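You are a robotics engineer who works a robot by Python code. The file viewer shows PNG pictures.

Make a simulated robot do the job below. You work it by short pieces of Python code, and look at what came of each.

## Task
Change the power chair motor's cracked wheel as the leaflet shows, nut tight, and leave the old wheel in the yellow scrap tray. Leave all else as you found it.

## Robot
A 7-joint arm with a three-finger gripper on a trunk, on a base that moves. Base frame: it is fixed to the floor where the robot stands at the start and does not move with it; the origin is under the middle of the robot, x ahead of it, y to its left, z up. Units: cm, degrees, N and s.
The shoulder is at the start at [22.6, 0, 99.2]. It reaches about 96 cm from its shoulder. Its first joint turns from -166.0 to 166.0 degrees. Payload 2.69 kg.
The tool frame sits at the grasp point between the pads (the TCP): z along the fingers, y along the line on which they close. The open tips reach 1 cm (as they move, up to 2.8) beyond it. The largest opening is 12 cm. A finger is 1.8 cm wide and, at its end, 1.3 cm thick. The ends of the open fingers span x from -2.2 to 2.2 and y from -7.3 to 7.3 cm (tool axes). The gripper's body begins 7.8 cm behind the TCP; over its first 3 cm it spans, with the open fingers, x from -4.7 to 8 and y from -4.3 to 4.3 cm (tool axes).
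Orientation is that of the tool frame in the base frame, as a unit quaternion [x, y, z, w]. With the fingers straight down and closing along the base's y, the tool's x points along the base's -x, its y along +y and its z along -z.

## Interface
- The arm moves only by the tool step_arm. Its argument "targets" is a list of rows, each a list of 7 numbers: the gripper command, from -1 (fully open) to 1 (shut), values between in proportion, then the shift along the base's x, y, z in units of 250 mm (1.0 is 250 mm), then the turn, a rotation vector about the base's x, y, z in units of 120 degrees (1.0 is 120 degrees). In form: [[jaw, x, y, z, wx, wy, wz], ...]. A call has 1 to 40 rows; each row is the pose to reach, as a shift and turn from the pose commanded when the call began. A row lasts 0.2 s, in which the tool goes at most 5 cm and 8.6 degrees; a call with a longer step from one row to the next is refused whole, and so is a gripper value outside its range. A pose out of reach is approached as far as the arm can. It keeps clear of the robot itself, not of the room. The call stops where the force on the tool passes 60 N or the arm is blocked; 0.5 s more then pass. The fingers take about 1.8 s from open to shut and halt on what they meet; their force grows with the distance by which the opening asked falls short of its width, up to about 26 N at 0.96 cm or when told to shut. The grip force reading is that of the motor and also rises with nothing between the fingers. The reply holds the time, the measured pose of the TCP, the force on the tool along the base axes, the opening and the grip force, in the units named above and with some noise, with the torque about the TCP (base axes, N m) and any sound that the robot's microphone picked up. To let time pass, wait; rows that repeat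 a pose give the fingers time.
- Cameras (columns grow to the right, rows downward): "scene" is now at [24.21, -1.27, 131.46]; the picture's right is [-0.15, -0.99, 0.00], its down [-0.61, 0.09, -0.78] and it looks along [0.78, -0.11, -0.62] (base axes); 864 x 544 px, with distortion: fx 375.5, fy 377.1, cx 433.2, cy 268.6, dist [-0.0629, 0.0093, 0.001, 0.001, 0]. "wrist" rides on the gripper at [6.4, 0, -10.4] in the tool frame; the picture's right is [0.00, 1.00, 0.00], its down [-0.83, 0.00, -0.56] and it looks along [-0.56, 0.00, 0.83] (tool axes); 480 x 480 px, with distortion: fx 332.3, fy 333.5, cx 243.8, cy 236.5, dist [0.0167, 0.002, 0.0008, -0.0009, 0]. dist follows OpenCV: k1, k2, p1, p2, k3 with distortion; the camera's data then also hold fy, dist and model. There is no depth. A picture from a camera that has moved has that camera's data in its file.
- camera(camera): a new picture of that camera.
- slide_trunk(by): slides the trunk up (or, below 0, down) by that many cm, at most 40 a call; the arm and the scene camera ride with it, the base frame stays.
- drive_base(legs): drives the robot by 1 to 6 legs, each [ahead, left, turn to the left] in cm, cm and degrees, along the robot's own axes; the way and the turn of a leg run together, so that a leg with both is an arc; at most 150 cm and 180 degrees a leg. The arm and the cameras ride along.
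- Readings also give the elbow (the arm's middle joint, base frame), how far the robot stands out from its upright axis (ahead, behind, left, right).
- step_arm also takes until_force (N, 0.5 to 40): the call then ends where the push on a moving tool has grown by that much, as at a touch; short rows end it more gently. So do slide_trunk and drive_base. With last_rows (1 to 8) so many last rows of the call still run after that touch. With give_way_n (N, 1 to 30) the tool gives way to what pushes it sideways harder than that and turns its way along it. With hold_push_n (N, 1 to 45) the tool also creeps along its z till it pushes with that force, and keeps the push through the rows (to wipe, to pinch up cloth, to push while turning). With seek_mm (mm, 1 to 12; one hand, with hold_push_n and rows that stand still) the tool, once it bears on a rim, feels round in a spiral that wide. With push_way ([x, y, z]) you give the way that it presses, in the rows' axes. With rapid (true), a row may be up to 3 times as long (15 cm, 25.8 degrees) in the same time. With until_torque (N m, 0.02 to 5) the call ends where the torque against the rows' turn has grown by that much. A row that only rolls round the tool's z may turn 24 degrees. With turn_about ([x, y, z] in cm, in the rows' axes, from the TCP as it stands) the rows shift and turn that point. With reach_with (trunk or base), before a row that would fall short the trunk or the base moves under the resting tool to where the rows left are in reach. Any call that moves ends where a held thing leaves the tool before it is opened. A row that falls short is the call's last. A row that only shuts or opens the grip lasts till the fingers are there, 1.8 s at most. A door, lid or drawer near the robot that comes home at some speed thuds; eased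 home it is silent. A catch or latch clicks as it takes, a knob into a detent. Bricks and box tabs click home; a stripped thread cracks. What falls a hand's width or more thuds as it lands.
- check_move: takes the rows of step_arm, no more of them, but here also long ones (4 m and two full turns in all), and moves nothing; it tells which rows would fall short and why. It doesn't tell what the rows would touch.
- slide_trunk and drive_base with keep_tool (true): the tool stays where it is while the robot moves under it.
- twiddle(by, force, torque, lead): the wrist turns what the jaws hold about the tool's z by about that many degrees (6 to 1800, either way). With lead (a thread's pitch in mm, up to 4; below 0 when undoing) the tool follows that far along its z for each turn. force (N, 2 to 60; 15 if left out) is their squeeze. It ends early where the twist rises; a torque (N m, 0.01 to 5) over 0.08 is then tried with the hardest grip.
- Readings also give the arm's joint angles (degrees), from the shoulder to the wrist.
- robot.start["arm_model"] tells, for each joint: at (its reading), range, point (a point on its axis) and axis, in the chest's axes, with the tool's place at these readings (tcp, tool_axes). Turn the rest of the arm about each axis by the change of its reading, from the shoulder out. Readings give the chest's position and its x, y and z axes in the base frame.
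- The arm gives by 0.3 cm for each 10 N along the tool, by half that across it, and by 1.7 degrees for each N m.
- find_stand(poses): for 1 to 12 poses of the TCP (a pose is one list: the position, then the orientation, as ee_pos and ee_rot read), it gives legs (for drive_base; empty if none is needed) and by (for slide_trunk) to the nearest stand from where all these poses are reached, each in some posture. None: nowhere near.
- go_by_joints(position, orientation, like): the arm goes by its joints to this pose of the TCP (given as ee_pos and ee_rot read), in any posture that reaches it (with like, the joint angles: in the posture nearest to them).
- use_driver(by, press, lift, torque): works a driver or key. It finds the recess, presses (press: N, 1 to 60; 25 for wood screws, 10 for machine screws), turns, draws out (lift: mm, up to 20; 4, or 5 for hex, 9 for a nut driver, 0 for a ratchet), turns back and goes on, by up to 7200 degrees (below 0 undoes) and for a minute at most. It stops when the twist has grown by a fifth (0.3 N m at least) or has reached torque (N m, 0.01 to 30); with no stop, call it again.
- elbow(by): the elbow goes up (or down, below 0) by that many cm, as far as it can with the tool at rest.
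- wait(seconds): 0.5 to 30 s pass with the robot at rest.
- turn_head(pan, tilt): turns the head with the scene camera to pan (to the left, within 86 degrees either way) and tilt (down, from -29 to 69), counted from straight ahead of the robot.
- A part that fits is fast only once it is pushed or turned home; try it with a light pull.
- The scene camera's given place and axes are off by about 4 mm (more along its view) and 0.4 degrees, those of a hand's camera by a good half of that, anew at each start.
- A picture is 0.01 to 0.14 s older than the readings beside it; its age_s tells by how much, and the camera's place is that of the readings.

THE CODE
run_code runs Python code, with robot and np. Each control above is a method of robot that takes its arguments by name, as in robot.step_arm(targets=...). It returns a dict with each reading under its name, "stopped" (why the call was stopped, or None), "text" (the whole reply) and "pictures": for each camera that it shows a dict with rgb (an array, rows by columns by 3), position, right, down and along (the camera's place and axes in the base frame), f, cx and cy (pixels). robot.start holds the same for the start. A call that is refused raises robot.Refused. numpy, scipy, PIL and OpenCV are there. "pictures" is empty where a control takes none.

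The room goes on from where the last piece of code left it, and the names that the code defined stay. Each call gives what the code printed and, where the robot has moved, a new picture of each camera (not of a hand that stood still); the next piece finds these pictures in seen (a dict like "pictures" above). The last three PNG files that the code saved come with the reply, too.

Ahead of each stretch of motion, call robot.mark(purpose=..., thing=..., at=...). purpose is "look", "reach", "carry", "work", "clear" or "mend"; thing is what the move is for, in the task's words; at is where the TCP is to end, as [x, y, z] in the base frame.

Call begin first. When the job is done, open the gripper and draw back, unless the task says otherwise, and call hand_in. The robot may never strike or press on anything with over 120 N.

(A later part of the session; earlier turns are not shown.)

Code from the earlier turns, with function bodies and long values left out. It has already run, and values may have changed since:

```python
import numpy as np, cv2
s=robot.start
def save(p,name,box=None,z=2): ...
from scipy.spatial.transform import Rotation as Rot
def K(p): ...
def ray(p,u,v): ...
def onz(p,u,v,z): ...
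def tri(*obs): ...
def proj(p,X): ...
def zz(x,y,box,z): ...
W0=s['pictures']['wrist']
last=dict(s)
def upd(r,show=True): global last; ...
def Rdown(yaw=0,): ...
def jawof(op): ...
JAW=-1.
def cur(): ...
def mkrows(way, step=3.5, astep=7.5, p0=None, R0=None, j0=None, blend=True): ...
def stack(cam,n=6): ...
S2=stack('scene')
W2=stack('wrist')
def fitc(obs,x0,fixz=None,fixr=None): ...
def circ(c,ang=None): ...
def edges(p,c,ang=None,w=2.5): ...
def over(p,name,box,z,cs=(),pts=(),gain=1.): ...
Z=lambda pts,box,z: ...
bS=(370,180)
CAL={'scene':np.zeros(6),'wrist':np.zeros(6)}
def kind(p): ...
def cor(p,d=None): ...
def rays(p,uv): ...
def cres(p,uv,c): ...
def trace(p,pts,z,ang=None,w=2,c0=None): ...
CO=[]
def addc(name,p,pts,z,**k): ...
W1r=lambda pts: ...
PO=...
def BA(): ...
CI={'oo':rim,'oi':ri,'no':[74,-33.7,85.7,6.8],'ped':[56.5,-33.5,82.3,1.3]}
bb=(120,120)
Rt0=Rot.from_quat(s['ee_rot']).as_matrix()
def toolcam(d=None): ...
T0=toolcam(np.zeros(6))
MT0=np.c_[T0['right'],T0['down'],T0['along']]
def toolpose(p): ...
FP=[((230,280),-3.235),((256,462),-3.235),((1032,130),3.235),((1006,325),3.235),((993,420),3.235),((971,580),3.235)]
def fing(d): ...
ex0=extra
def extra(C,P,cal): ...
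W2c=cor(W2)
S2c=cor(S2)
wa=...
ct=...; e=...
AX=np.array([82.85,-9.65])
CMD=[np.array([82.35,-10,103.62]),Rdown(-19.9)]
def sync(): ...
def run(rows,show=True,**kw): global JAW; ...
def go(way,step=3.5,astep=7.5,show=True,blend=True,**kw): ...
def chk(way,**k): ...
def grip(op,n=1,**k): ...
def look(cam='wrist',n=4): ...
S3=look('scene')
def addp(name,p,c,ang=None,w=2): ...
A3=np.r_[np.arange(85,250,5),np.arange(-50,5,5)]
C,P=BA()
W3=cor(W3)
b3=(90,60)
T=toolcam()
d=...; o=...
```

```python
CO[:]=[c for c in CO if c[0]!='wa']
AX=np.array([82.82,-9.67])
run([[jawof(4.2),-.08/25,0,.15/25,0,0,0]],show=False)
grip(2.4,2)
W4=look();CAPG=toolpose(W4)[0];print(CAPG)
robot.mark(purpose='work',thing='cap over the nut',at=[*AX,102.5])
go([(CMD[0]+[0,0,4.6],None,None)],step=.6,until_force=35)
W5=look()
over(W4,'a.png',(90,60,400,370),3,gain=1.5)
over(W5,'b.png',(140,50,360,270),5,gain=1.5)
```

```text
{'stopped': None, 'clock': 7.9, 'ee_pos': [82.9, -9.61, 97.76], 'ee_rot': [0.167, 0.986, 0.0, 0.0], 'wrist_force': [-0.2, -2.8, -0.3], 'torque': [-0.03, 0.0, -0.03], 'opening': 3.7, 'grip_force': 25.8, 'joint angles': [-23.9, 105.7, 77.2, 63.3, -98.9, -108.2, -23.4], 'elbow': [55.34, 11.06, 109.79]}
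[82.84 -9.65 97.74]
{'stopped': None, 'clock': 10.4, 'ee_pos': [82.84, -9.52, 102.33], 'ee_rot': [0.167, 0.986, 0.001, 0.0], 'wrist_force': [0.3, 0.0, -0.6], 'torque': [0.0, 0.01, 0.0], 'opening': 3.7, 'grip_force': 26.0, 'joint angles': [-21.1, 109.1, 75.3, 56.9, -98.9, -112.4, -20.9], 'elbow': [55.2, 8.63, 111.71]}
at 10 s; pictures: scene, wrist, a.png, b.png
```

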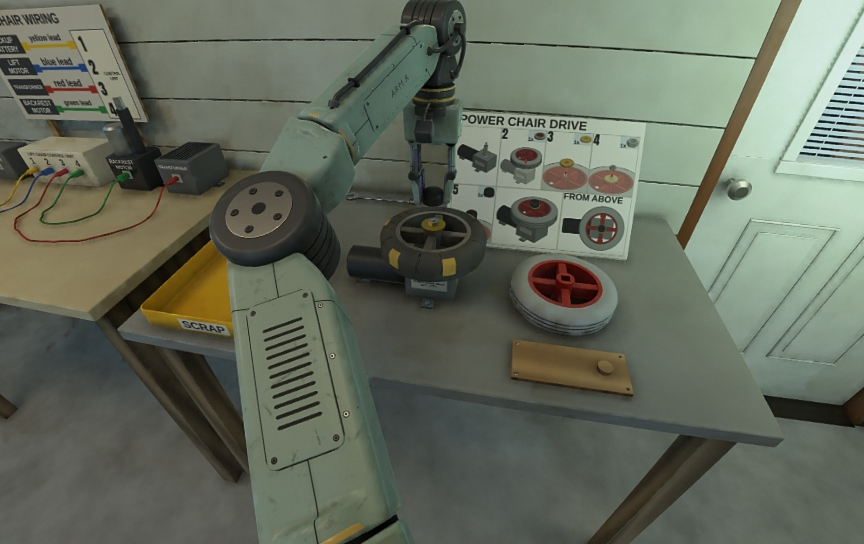

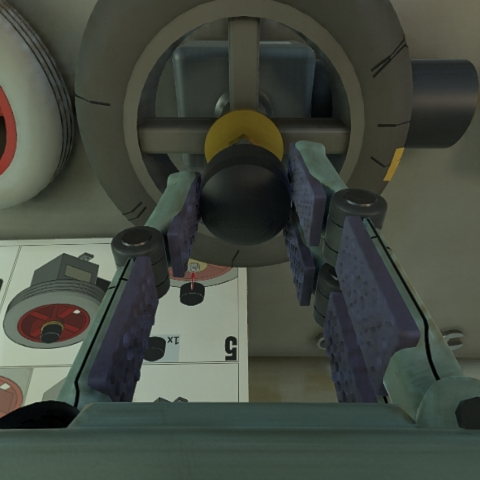

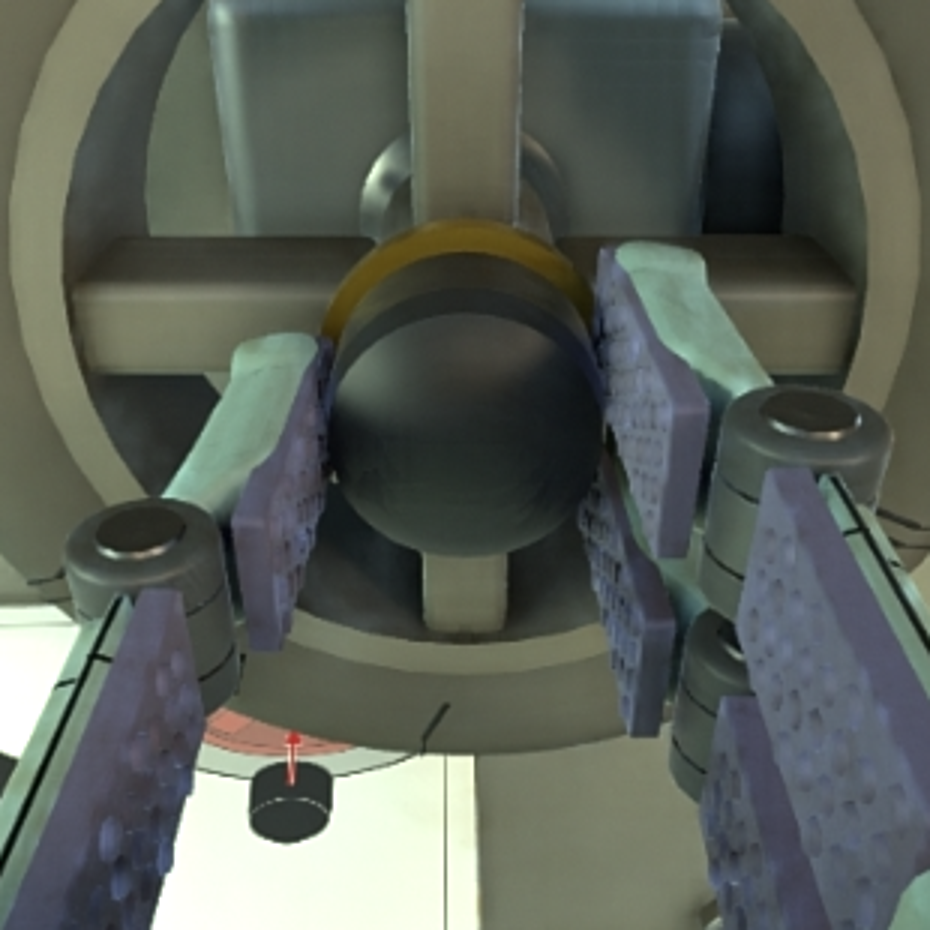

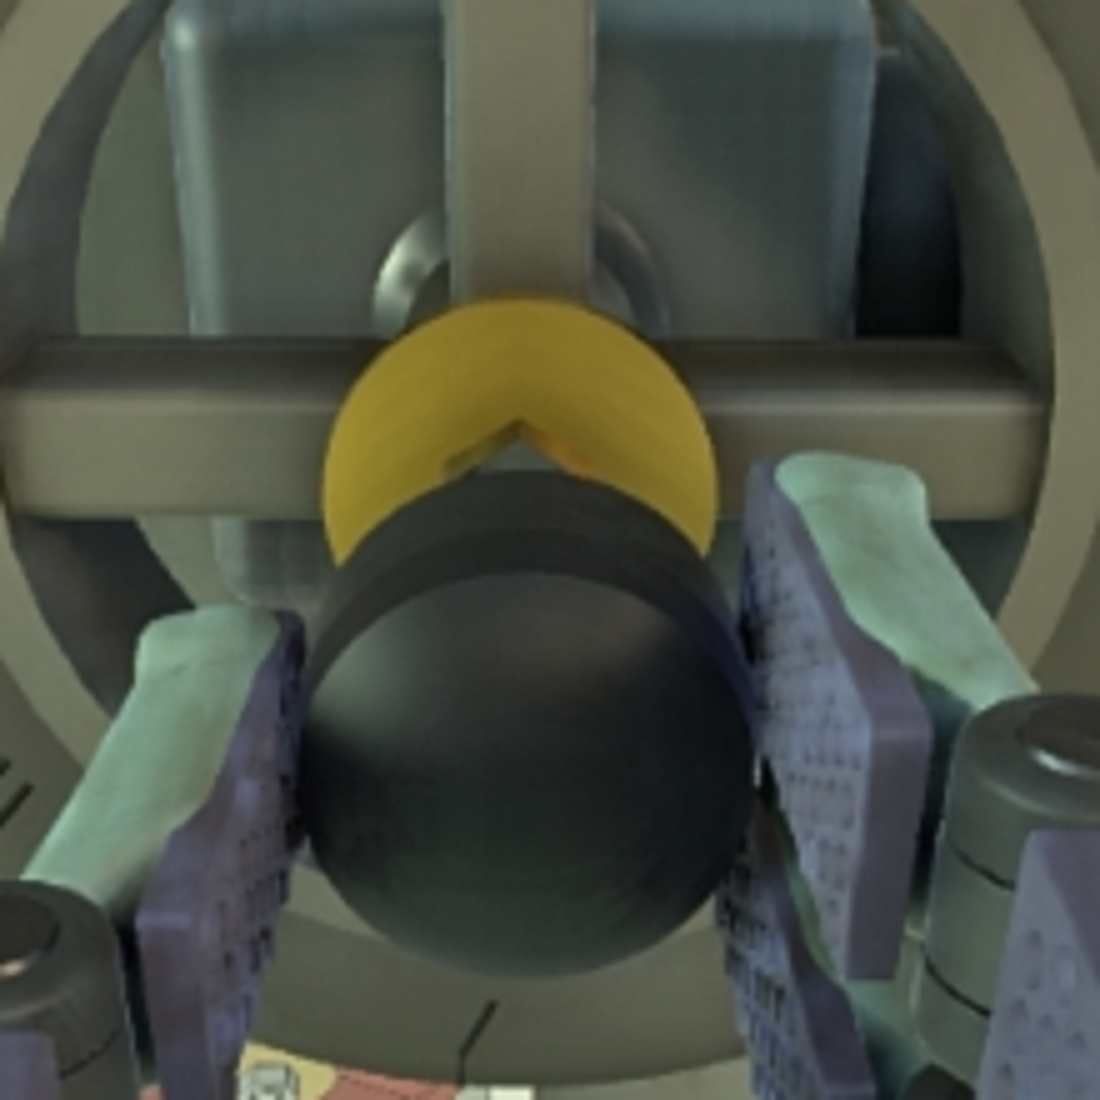

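```python
U=np.array([.328,.945]);V=np.array([.945,-.328]);BC=np.array([58.7,-28.85]);YAW=-19.2
CAPP=BC+6.6*U;NUTP=BC+.9*U
way=[([71,-16.8,101],Rdown(YAW),None),([*(CAPP+[1,.5]),92],None,None),([*CAPP,84.8],None,None)]
chk(way)
robot.mark(purpose='carry',thing='cap over the nut',at=[*CAPP,83.7])
go(way)
r=go([([*CAPP,83.1],None,None)],step=.22,until_force=2.5)
W6=look();S6=look('scene')
over(W6,'a.png',(90,60,400,370),3,gain=1.5)
over(S6,'b.png',(390,195,480,265),12,gain=2)
```

```text
every row is in reach
{'stopped': None, 'clock': 13.5, 'ee_pos': [60.97, -22.61, 84.63], 'ee_rot': [0.167, 0.986, 0.0, -0.001], 'wrist_force': [0.1, 0.4, -0.3], 'torque': [-0.04, 0.01, 0.0], 'opening': 3.7, 'grip_force': 25.7, 'joint angles': [-27.0, 98.1, 81.6, 113.3, -100.9, -94.5, -68.2], 'elbow': [56.02, 12.96, 104.72]}
{'stopped': "stopped in row 7: the force on the tool changed by as much as was asked; the commanded pose now lies on the row's line, as far along as the tool got", 'clock': 15.4, 'ee_pos': [60.93, -22.55, 83.82], 'ee_rot': [0.167, 0.986, 0.001, 0.0], 'wrist_force': [-0.7, -0.9, 0.1], 'torque': [0.01, 0.0, 0.02], 'opening': 3.7, 'grip_force': 26.0, 'joint angles': [-27.0, 97.4, 82.3, 113.7, -100.0, -94.1, -68.4], 'elbow': [55.9, 13.28, 104.34]}
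at 15 s; pictures: scene, wrist, a.png, b.png
```

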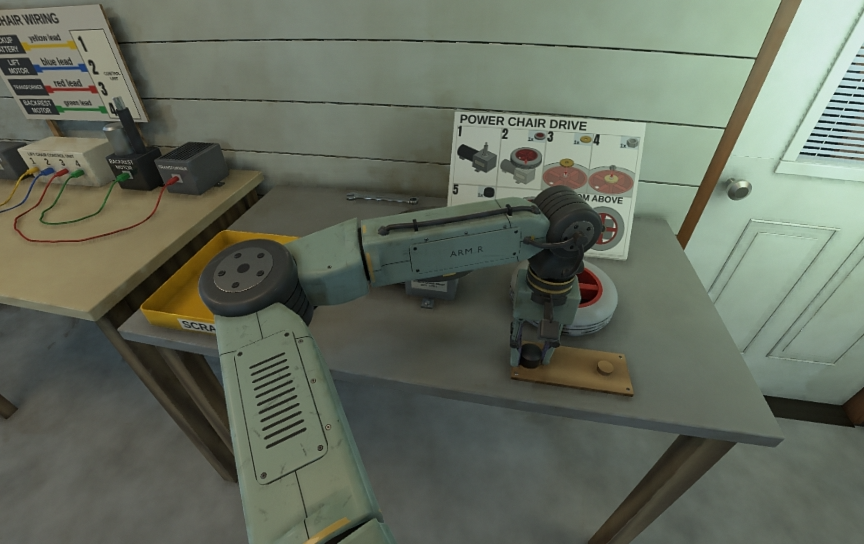

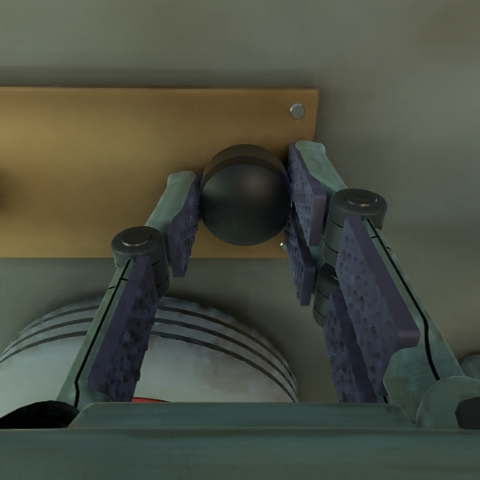

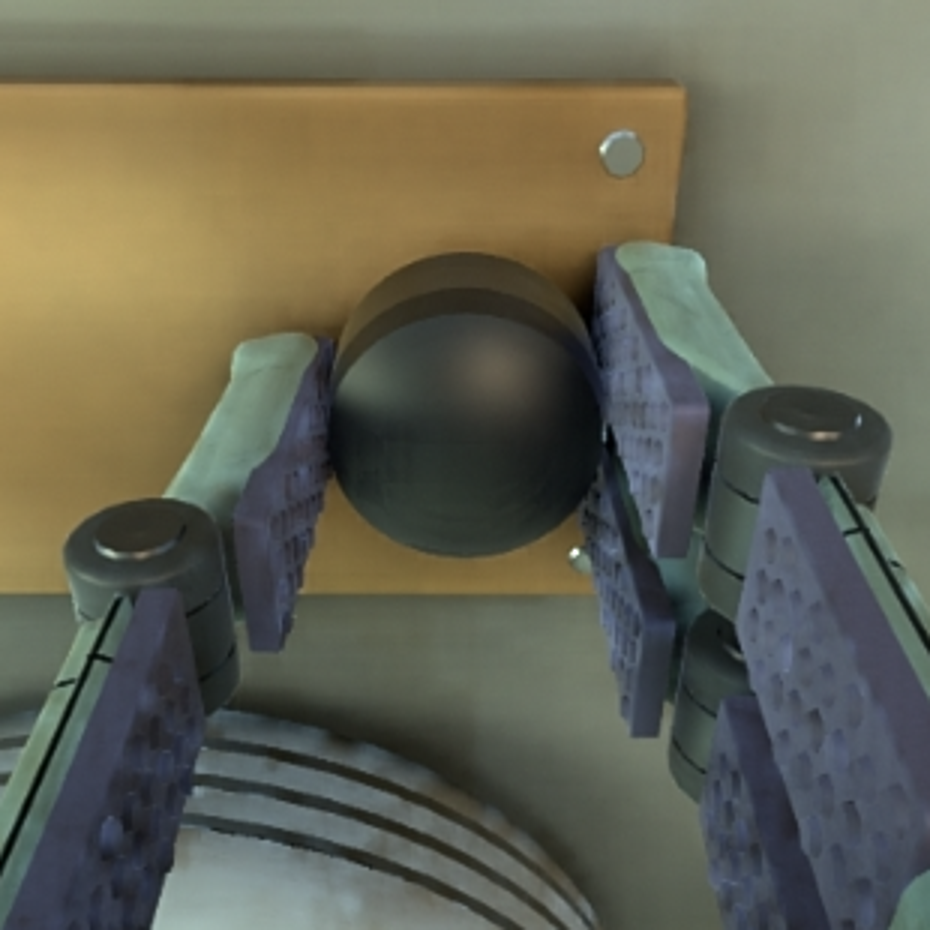

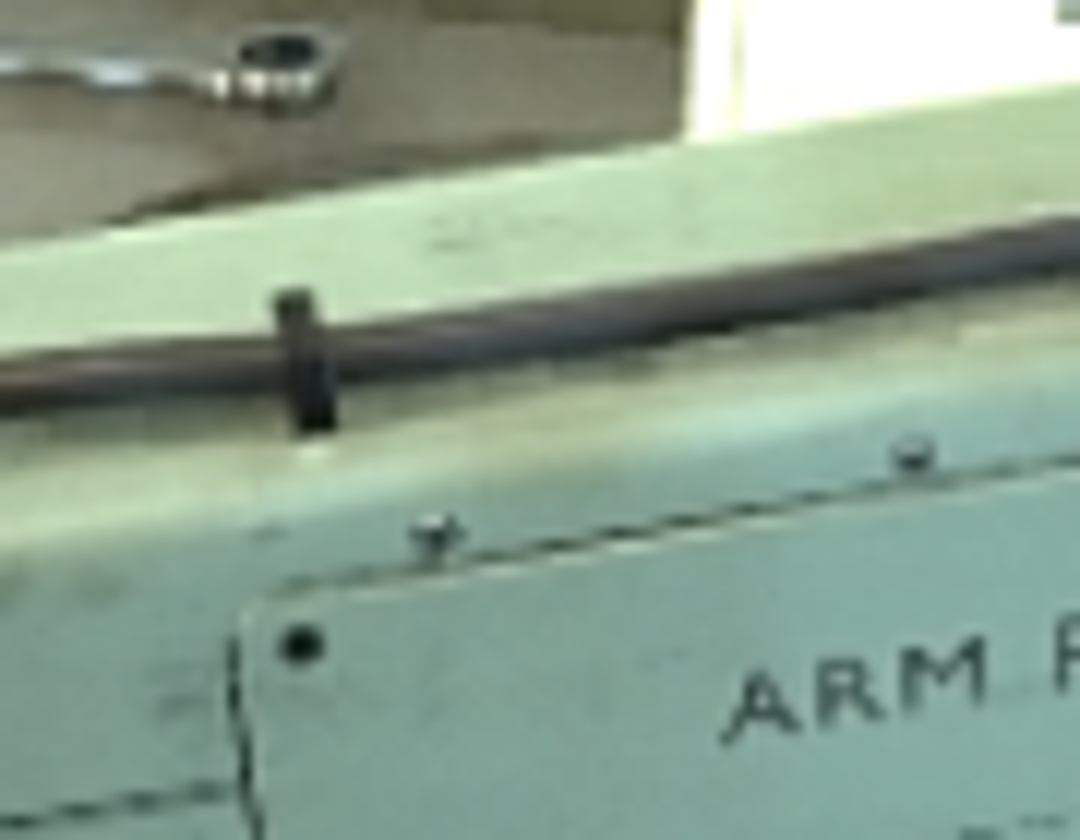

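```python
CAPSET=toolpose(W6)[0];print(CAPSET)
PO.append(('nl',W6['raw'],zz(622,153,(90,60),3)))
CMD[0]=np.array([*CAPP,CAPSET[2]]);CMD[1]=Rdown(YAW)
robot.mark(purpose='clear',thing='cap over the nut',at=[*CAPP,89])
grip(5.2,show=False)
robot.mark(purpose='reach',thing='nut',at=[*AX,100.3])
go([([*CAPP,91],None,None),([69,-18,101.5],None,jawof(4.5)),([*(AX-[2,1]),101.5],None,jawof(3.6)),([*AX,100.3],None,jawof(3.6))])
W7=look();S7=look('scene');print(toolpose(W7)[0])
over(W7,'a.png',(185,105,305,225),10,gain=1.5)
over(S7,'b.png',(405,195,465,250),18,gain=2)
```

```text
[ 60.77 -22.56  83.84]
{'stopped': None, 'clock': 19.1, 'ee_pos': [82.82, -9.67, 100.31], 'ee_rot': [0.167, 0.986, -0.002, -0.001], 'wrist_force': [-1.3, -0.4, -0.4], 'torque': [-0.01, -0.03, 0.05], 'opening': 3.73, 'grip_force': 0.0, 'joint angles': [-22.4, 107.0, 75.3, 60.0, -98.4, -110.8, -22.2], 'elbow': [55.1, 9.82, 110.52]}
[ 82.88  -9.64 100.26]
at 19 s; pictures: scene, wrist, a.png, b.png
```

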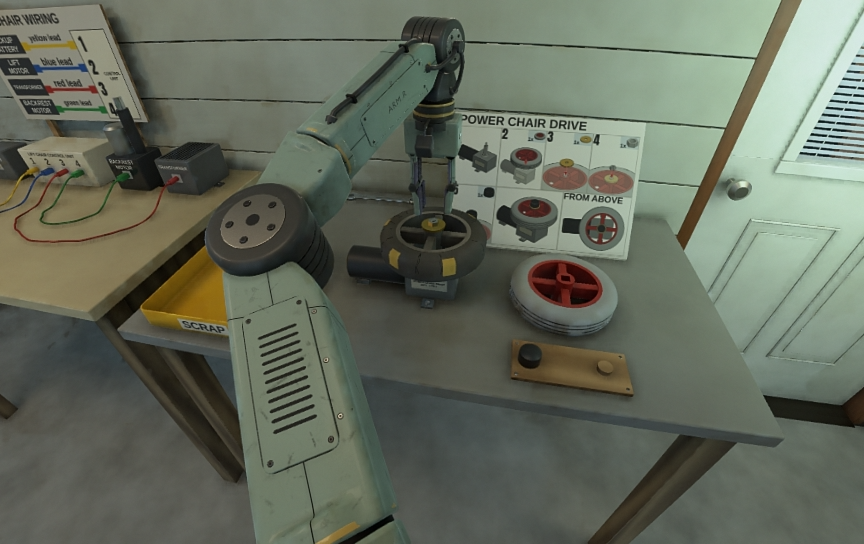

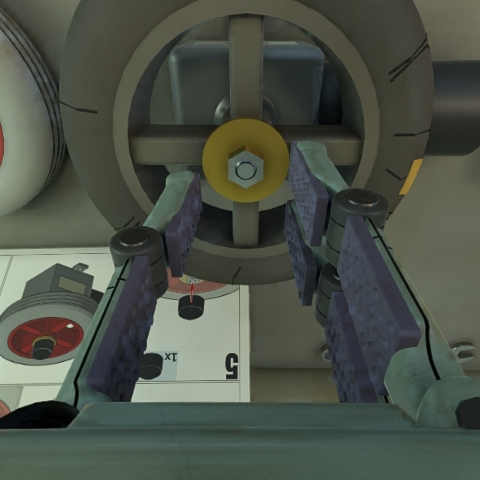

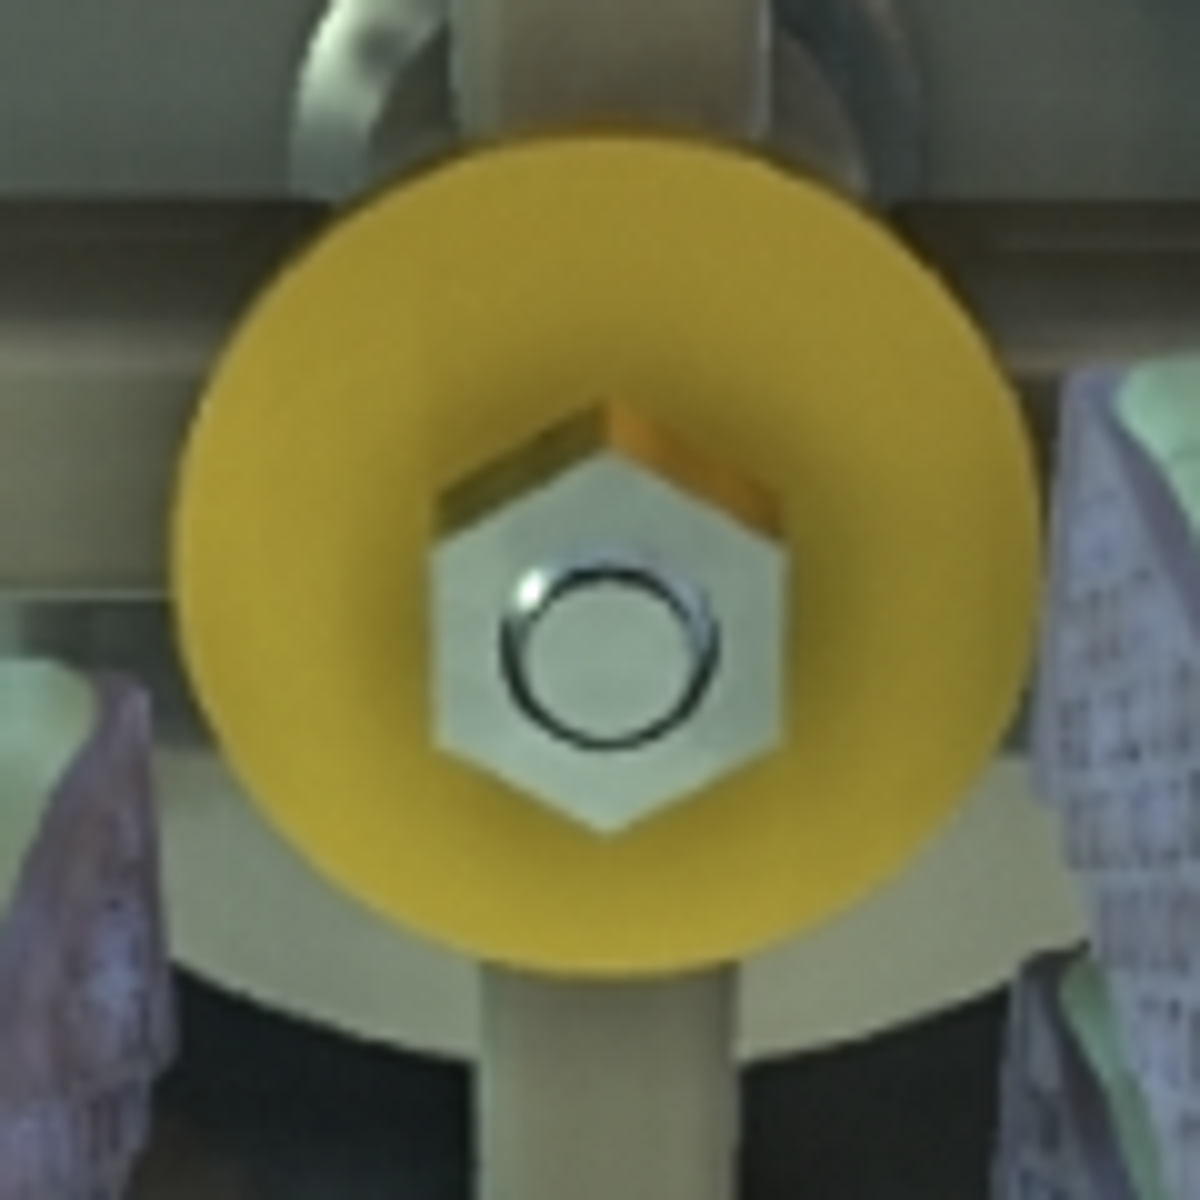

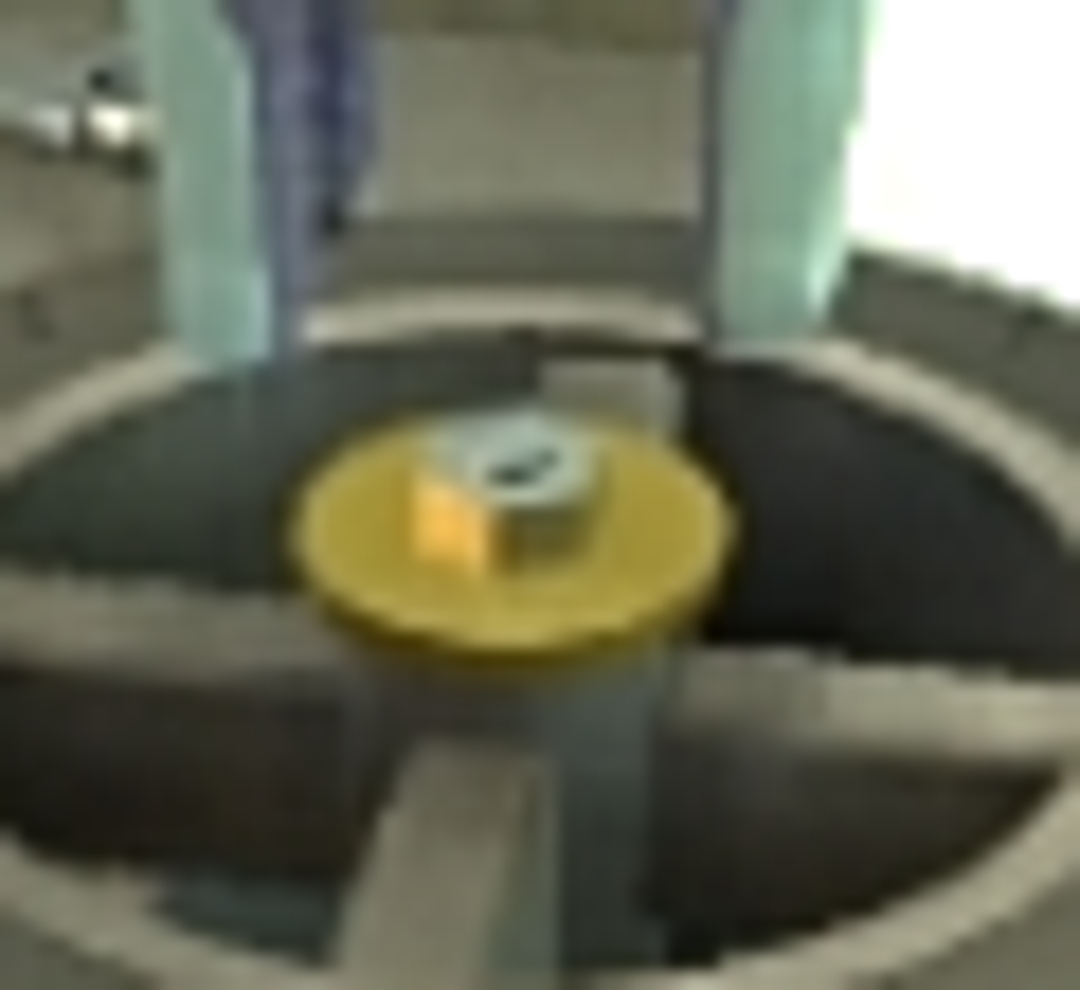

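```python
addp('oo',W7,CI['oo'],A3);addp('oi',W7,CI['oi'],A3);addp('oo',W5,CI['oo'],A3);addp('oi',W5,CI['oi'],A3)
CI['wa']=np.array([*AX,94.7,2.2]);addp('wa',W7,CI['wa'])
e1=extra
def extra(C,P,cal): return np.r_[e1(C,P,cal),(C['wa'][:2]-C['oo'][:2])/.02]
C,P=BA()
W7=cor(W7);b7=(185,105)
hx=Z([(609,449),(789,549),(786,742),(607,838),(432,742),(430,549)],b7,10)
for z in(95.3,95.5,95.7,95.9):
    X=np.array([onz(W7,*q,z) for q in hx]);m=X.mean(0);print(z,m,np.linalg.norm(X-m,axis=1).mean()*1.732,np.degrees(np.arctan2(*(X-m)[:,1::-1].T))%60)
for z in(94.5,94.7,94.9): print(z,onz(W7,*zz(609,396,b7,10),z),onz(W7,*hx[0],z+.9))
for z in (95.7,96): print(fitc([(W7,Z([(500,645),(720,645),(608,751)],b7,10))],[*AX,z,.5],fixz=z))
```

```text
oo 30 [82.76 -9.55 93.38  6.99]
oi 20 [82.76 -9.63 93.38  6.19]
oo 23 [82.76 -9.59 93.38  7.04]
oi 18 [82.81 -9.71 93.38  6.23]
wa 70 [82.74 -9.55 94.7   2.2 ]
cost 243.4471000542203 1127
scene [-0.22  0.18  0.07 -0.07  0.03 -0.05] [0.13 0.18 0.15 0.11 0.11 0.08]
wrist [ 0.01  0.01 -0.07  0.09 -0.16 -0.05] [0.03 0.11 0.16 0.06 0.07 0.07]
ct [82.78 -9.64 96.85  1.79] [0.07 0.03 0.19 0.01]
no [ 74.38 -33.83  84.81   7.01] [0.07 0.04 0.19 0.01]
oi [82.81 -9.66 93.37  6.24] [0.06 0.03 0.18 0.01]
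oo [82.81 -9.65 93.35  7.01] [0.06 0.03 0.18 0.01]
ped [ 56.84 -34.05  81.7    1.2 ] [0.09 0.05 0.21 0.01]
wa [82.82 -9.64 94.63  2.21] [0.07 0.03 0.19 0.01]
c5 [100.13 -25.17  91.28] [0.11 0.07 0.2 ]
c6 [ 89.42 -49.14  86.08] [0.3  0.25 0.35]
c7 [ 98.63 -20.99  86.45] [0.11 0.07 0.21]
fl [ 64.54 -21.67  80.74] [0.07 0.04 0.2 ]
foot [76.85 -7.58 80.48] [0.19 0.07 0.24]
fr [ 58.87 -38.18  80.74] [0.09 0.06 0.2 ]
g1 [100.33 -26.84  92.49] [0.11 0.07 0.2 ]
hub [ 74.38 -33.83  85.73] [0.07 0.04 0.19]
nl [ 58.38 -19.54  80.75] [0.07 0.03 0.2 ]
nr [ 52.78 -36.05  80.74] [0.08 0.06 0.2 ]
sp [118.23  -9.22  81.1 ] [0.24 0.08 0.26]
95.3 [82.83 -9.57 95.3 ] 1.7480150360950577 [41.1  41.35 42.01 40.66 40.45 40.86]
95.5 [82.75 -9.54 95.5 ] 1.72535409414592 [41.1  41.35 42.01 40.66 40.45 40.86]
95.7 [82.67 -9.51 95.7 ] 1.702693152196782 [41.1  41.35 42.01 40.66 40.45 40.86]
95.9 [82.6  -9.49 95.9 ] 1.6800322102476515 [41.1  41.35 42.01 40.66 40.45 40.86]
94.5 [81.89 -9.25 94.5 ] [81.85 -9.23 95.4 ]
94.7 [81.83 -9.23 94.7 ] [81.79 -9.21 95.6 ]
94.9 [81.77 -9.21 94.9 ] [81.72 -9.19 95.8 ]
(array([82.68, -9.51, 95.7 ,  0.53]), 0.0)
(array([82.56, -9.47, 96.  ,  0.52]), 0.0)
at 19 s; pictures: none, as the robot has not moved
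```

```python
CO[:]=[c for c in CO if not(c[1] is W7['raw'] or c[1] is W5['raw'])];extra=e1
AX=np.array([82.79,-9.63])
robot.mark(purpose='reach',thing='nut',at=[*AX,97.62])
go([([*AX,97.62],None,jawof(2.7))],step=1,until_force=4)
W8=look();print(toolpose(W8)[0])
def intool(p,X):
    t,R=toolpose(p);return R.inv().apply(np.array(X)-t)
t,R=toolpose(W8)
over(W8,'a.png',(175,120,315,260),8,pts=[t+R.apply([0,0,t[2]-95.5])],gain=1.5)
```

```text
{'stopped': None, 'clock': 20.7, 'ee_pos': [82.83, -9.56, 97.63], 'ee_rot': [0.167, 0.986, -0.001, 0.001], 'wrist_force': [0.5, -0.5, 0.7], 'torque': [0.0, -0.01, -0.01], 'opening': 2.72, 'grip_force': 0.0, 'joint angles': [-24.3, 105.1, 76.7, 64.1, -98.4, -108.1, -23.7], 'elbow': [55.34, 10.96, 109.01]}
[82.76 -9.56 97.55]
at 21 s; pictures: scene, wrist, a.png
```

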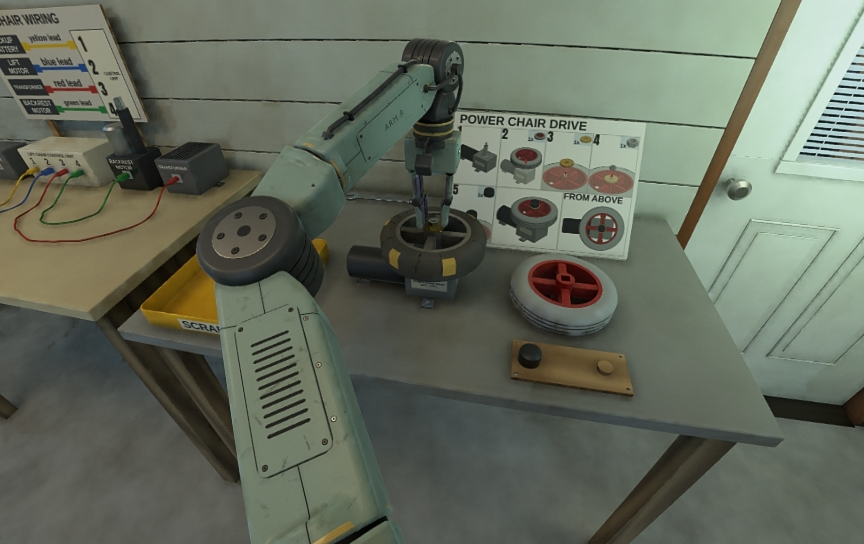

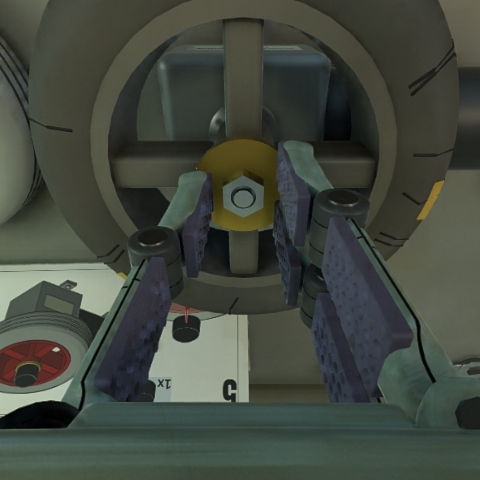

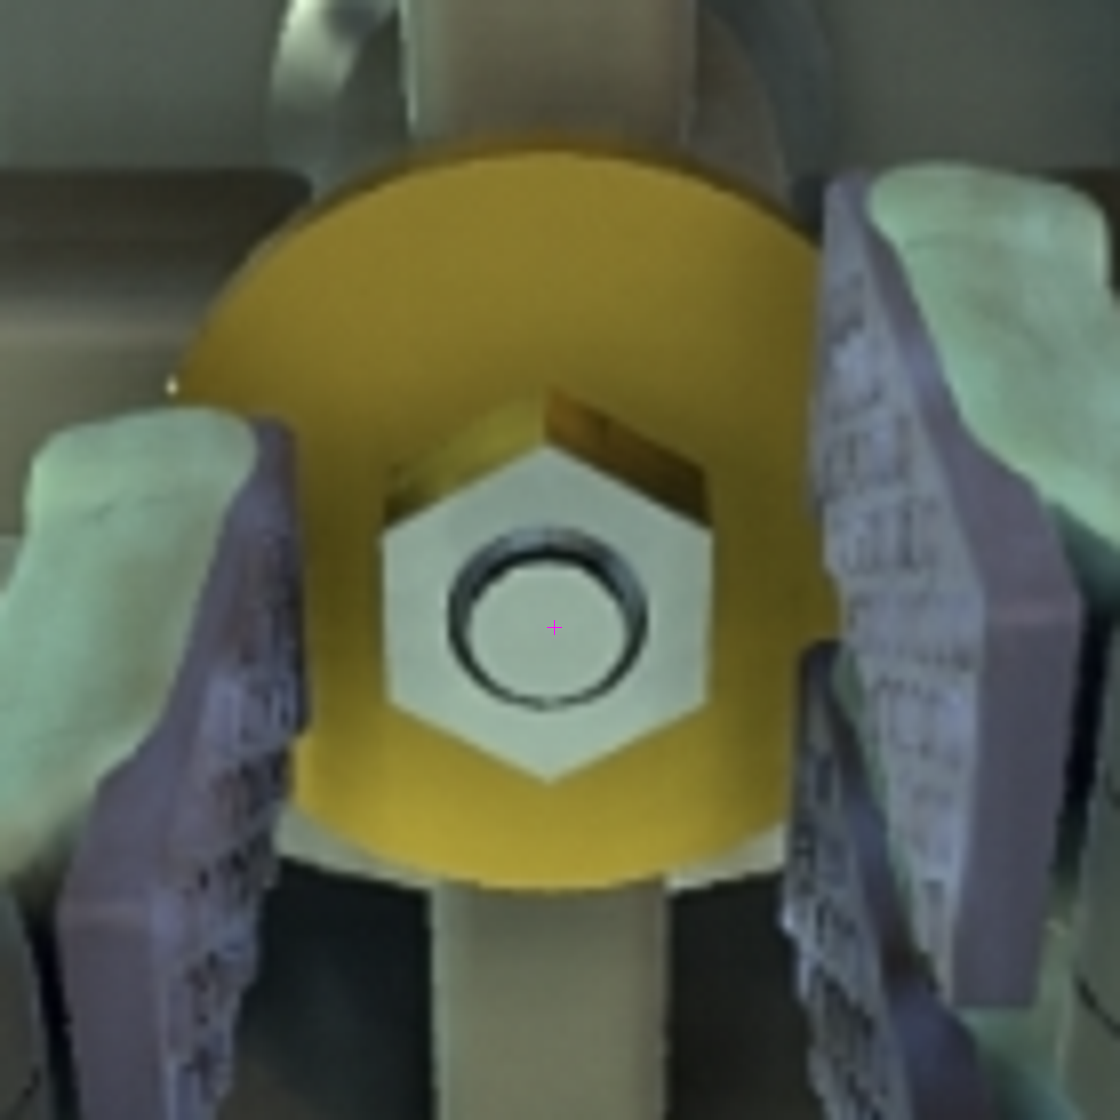

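```python
robot.mark(purpose='work',thing='nut',at=[*AX,97.8])
r=robot.twiddle(by=-400,force=25,torque=1.0,lead=-1.5);upd(r,False);print(r['text'])
W9=look();t,R=toolpose(W9);print(t)
over(W9,'a.png',(175,120,315,260),8,pts=[t+R.apply([0,0,2.1])],gain=1.5)
```

```text
clock: 40.1
ee_pos: [82.69, -9.69, 97.95]
ee_rot: [-0.181, 0.983, 0.0, 0.003]
wrist_force: [-0.7, -0.3, 0.1]
mean force: [-0.45, 0.1, -1.28]
torque: [-0.01, 0.0, 0.03]
opening: 2.65
grip_force: 0.0
joint angles: [-21.9, 99.2, 66.1, 63.9, -87.5, -115.3, -64.3]
elbow: [56.63, 10.08, 106.0]
trunk travel left (down, up): [-56.7, 4.6]
robot x, y, heading: [-0.06, -0.23, 0.1]
stands out: [87.8, 30.6, 30.6, 30.6]
chest position: [12.69, -0.06, 98.95]
chest axes: [[1.0, 0.0, 0.0], [0.0, 1.0, 0.0], [0.0, 0.0, 1.0]]
head pan, tilt: [-8.4, 38.4]
fingers rolled: -400.0
strokes: 4
[82.67 -9.66 97.81]
at 40 s; pictures: scene, wrist, a.png
```

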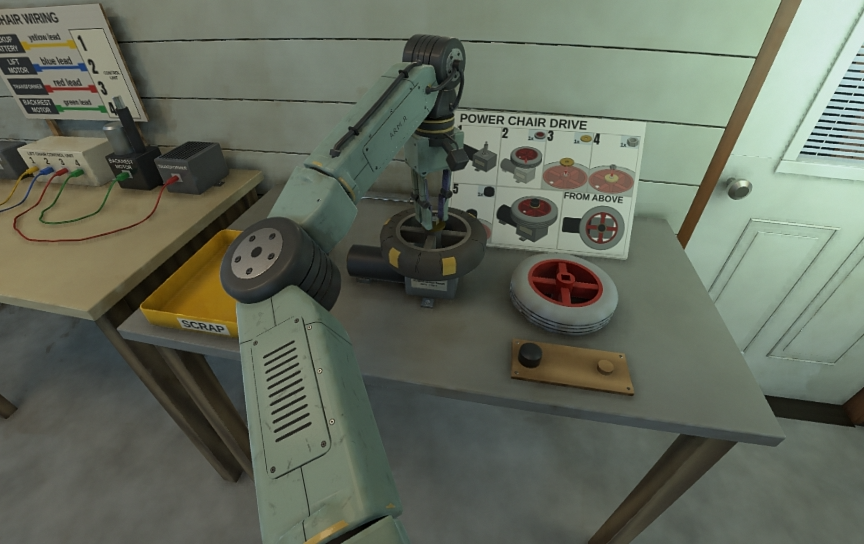

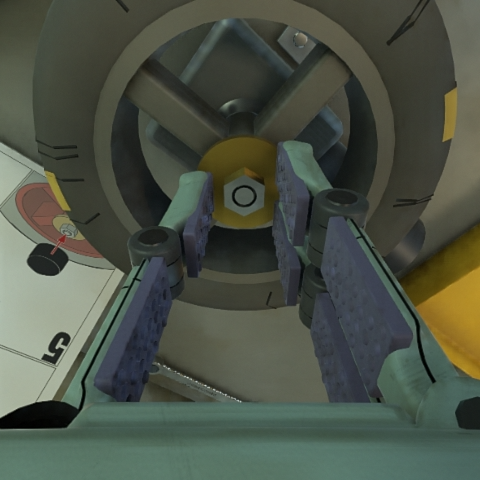

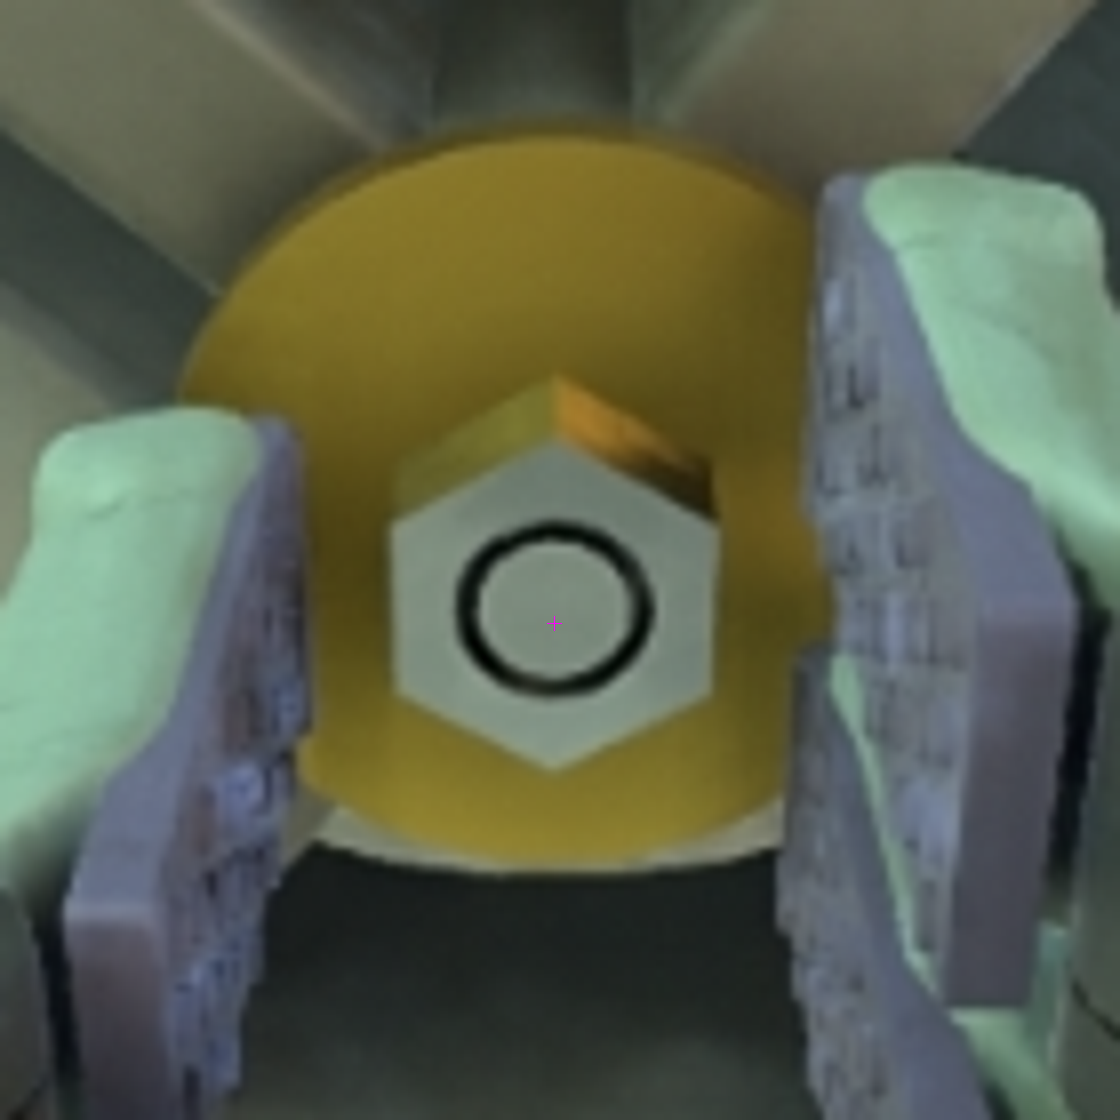

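```python
r=robot.twiddle(by=-960,force=20,lead=-1.5);upd(r,False);print(r['text'])
W10=look();t,R=toolpose(W10);print(t)
over(W10,'a.png',(175,120,315,260),8,pts=[t+R.apply([0,0,2.1])],gain=1.5)
```

```text
clock: 76.7
ee_pos: [82.74, -9.62, 98.45]
ee_rot: [-0.653, 0.758, 0.005, 0.007]
wrist_force: [-0.4, -0.4, 0.1]
mean force: [-0.81, 0.09, -2.79]
torque: [-0.01, 0.02, 0.02]
opening: 2.65
grip_force: 0.0
joint angles: [-21.5, 100.5, 67.4, 63.0, -88.4, -115.3, -124.5]
elbow: [56.56, 9.97, 107.08]
trunk travel left (down, up): [-56.7, 4.6]
robot x, y, heading: [-0.06, -0.23, 0.1]
stands out: [87.8, 30.6, 30.6, 30.6]
chest position: [12.62, 0.02, 99.05]
chest axes: [[1.0, 0.0, 0.0], [0.0, 1.0, 0.0], [0.0, 0.0, 1.0]]
head pan, tilt: [-8.4, 38.4]
fingers rolled: -960.0
strokes: 7
[82.83 -9.64 98.4 ]
at 77 s; pictures: scene, wrist, a.png
```

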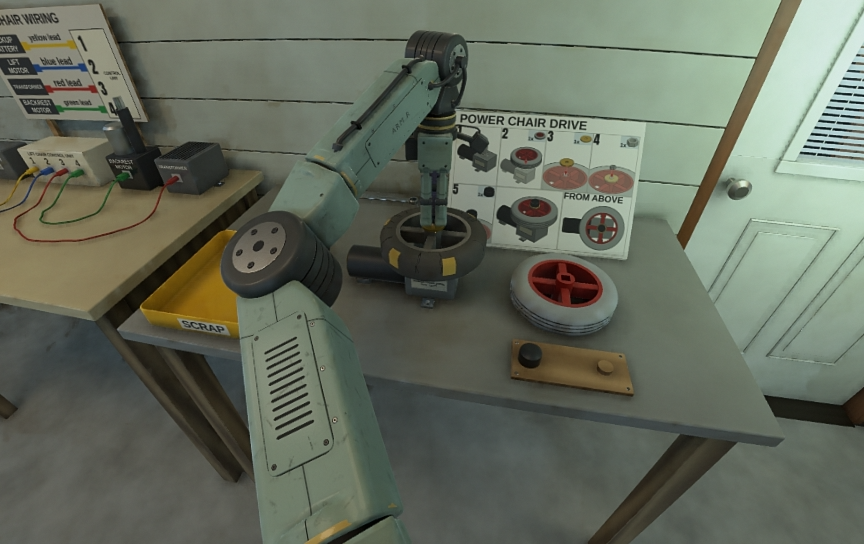

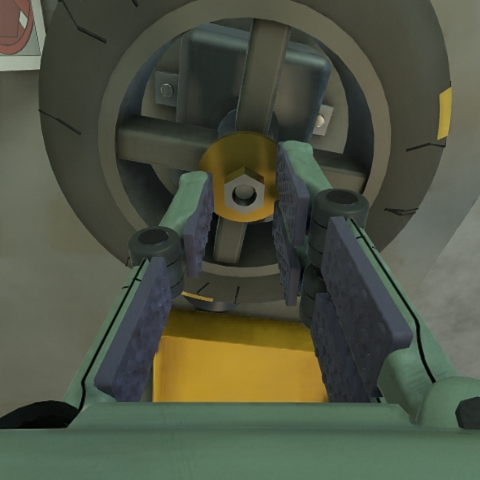

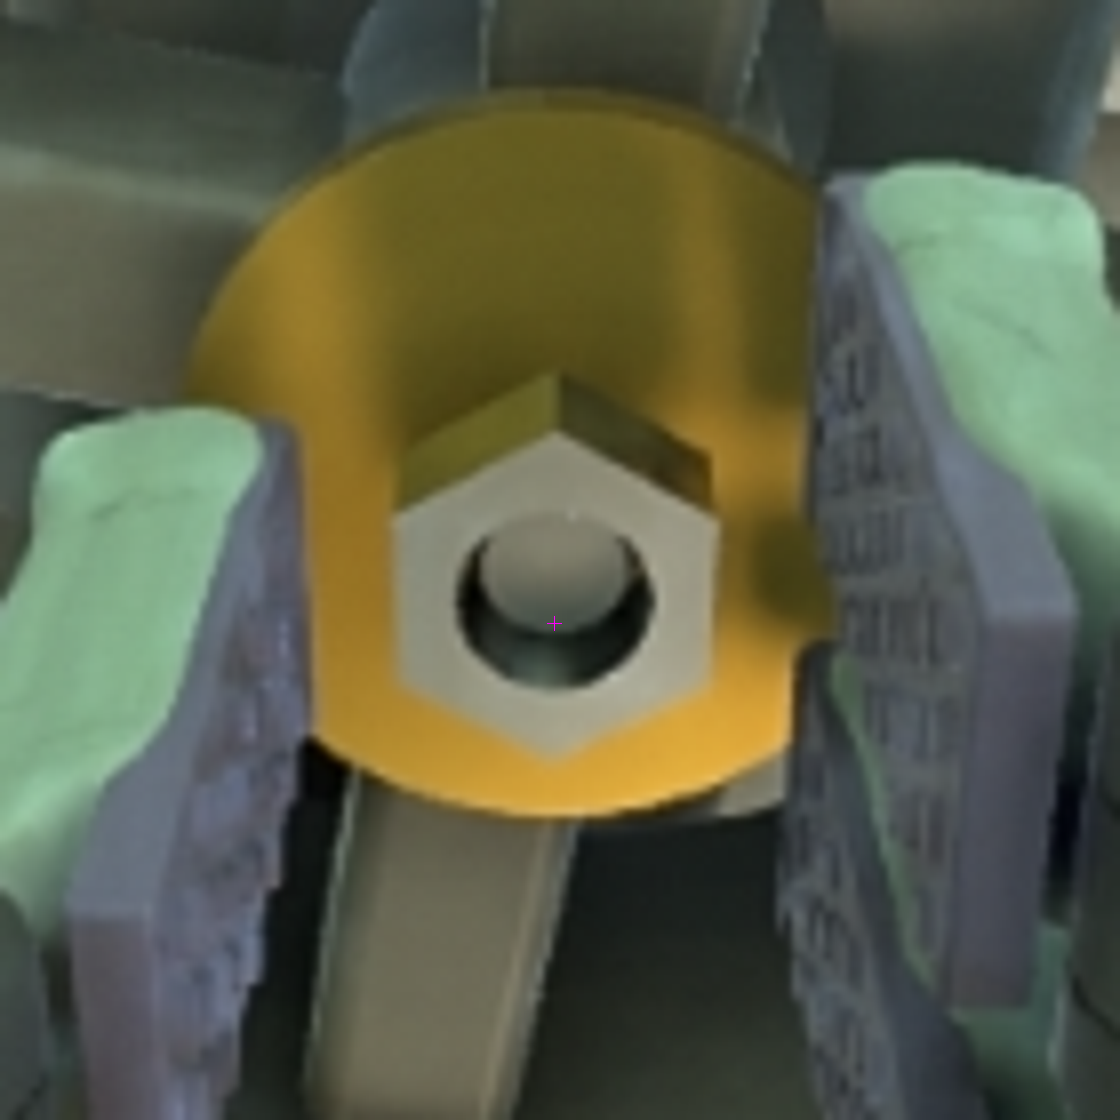

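```python
sync();JAW=jawof(2.65)
run([[JAW,0,0,-.2/25,0,0,0]],show=False)
robot.mark(purpose='work',thing='nut',at=[*AX,98.8])
r=robot.twiddle(by=-1300,force=20,lead=-1.5);upd(r,False);print(r['text'])
W11=look();t,R=toolpose(W11);print(t)
over(W11,'a.png',(175,120,315,260),8,pts=[t+R.apply([0,0,2.1])],gain=1.5)
S11=look('scene');over(S11,'b.png',(405,195,465,250),18,gain=2)
```

```text
clock: 87.8
ee_pos: [82.7, -9.7, 98.78]
ee_rot: [0.776, -0.63, -0.007, -0.007]
wrist_force: [1.1, 0.7, -0.9]
torque: [-0.02, 0.04, 0.02]
opening: 1.73
grip_force: 26.0
joint angles: [-22.4, 103.7, 72.4, 62.4, -93.7, -112.5, -144.5]
elbow: [56.01, 10.29, 108.73]
trunk travel left (down, up): [-56.7, 4.6]
robot x, y, heading: [-0.06, -0.23, 0.1]
stands out: [87.9, 30.6, 30.6, 30.6]
chest position: [12.6, 0.05, 99.1]
chest axes: [[1.0, 0.0, 0.0], [0.0, 1.0, 0.0], [0.0, 0.0, 1.0]]
head pan, tilt: [-8.4, 38.4]
fingers rolled: -200.0
strokes: 2
stopped: it has come off its thread and is still held
[82.75 -9.6  98.85]
at 88 s; pictures: scene, wrist, a.png, b.png
```

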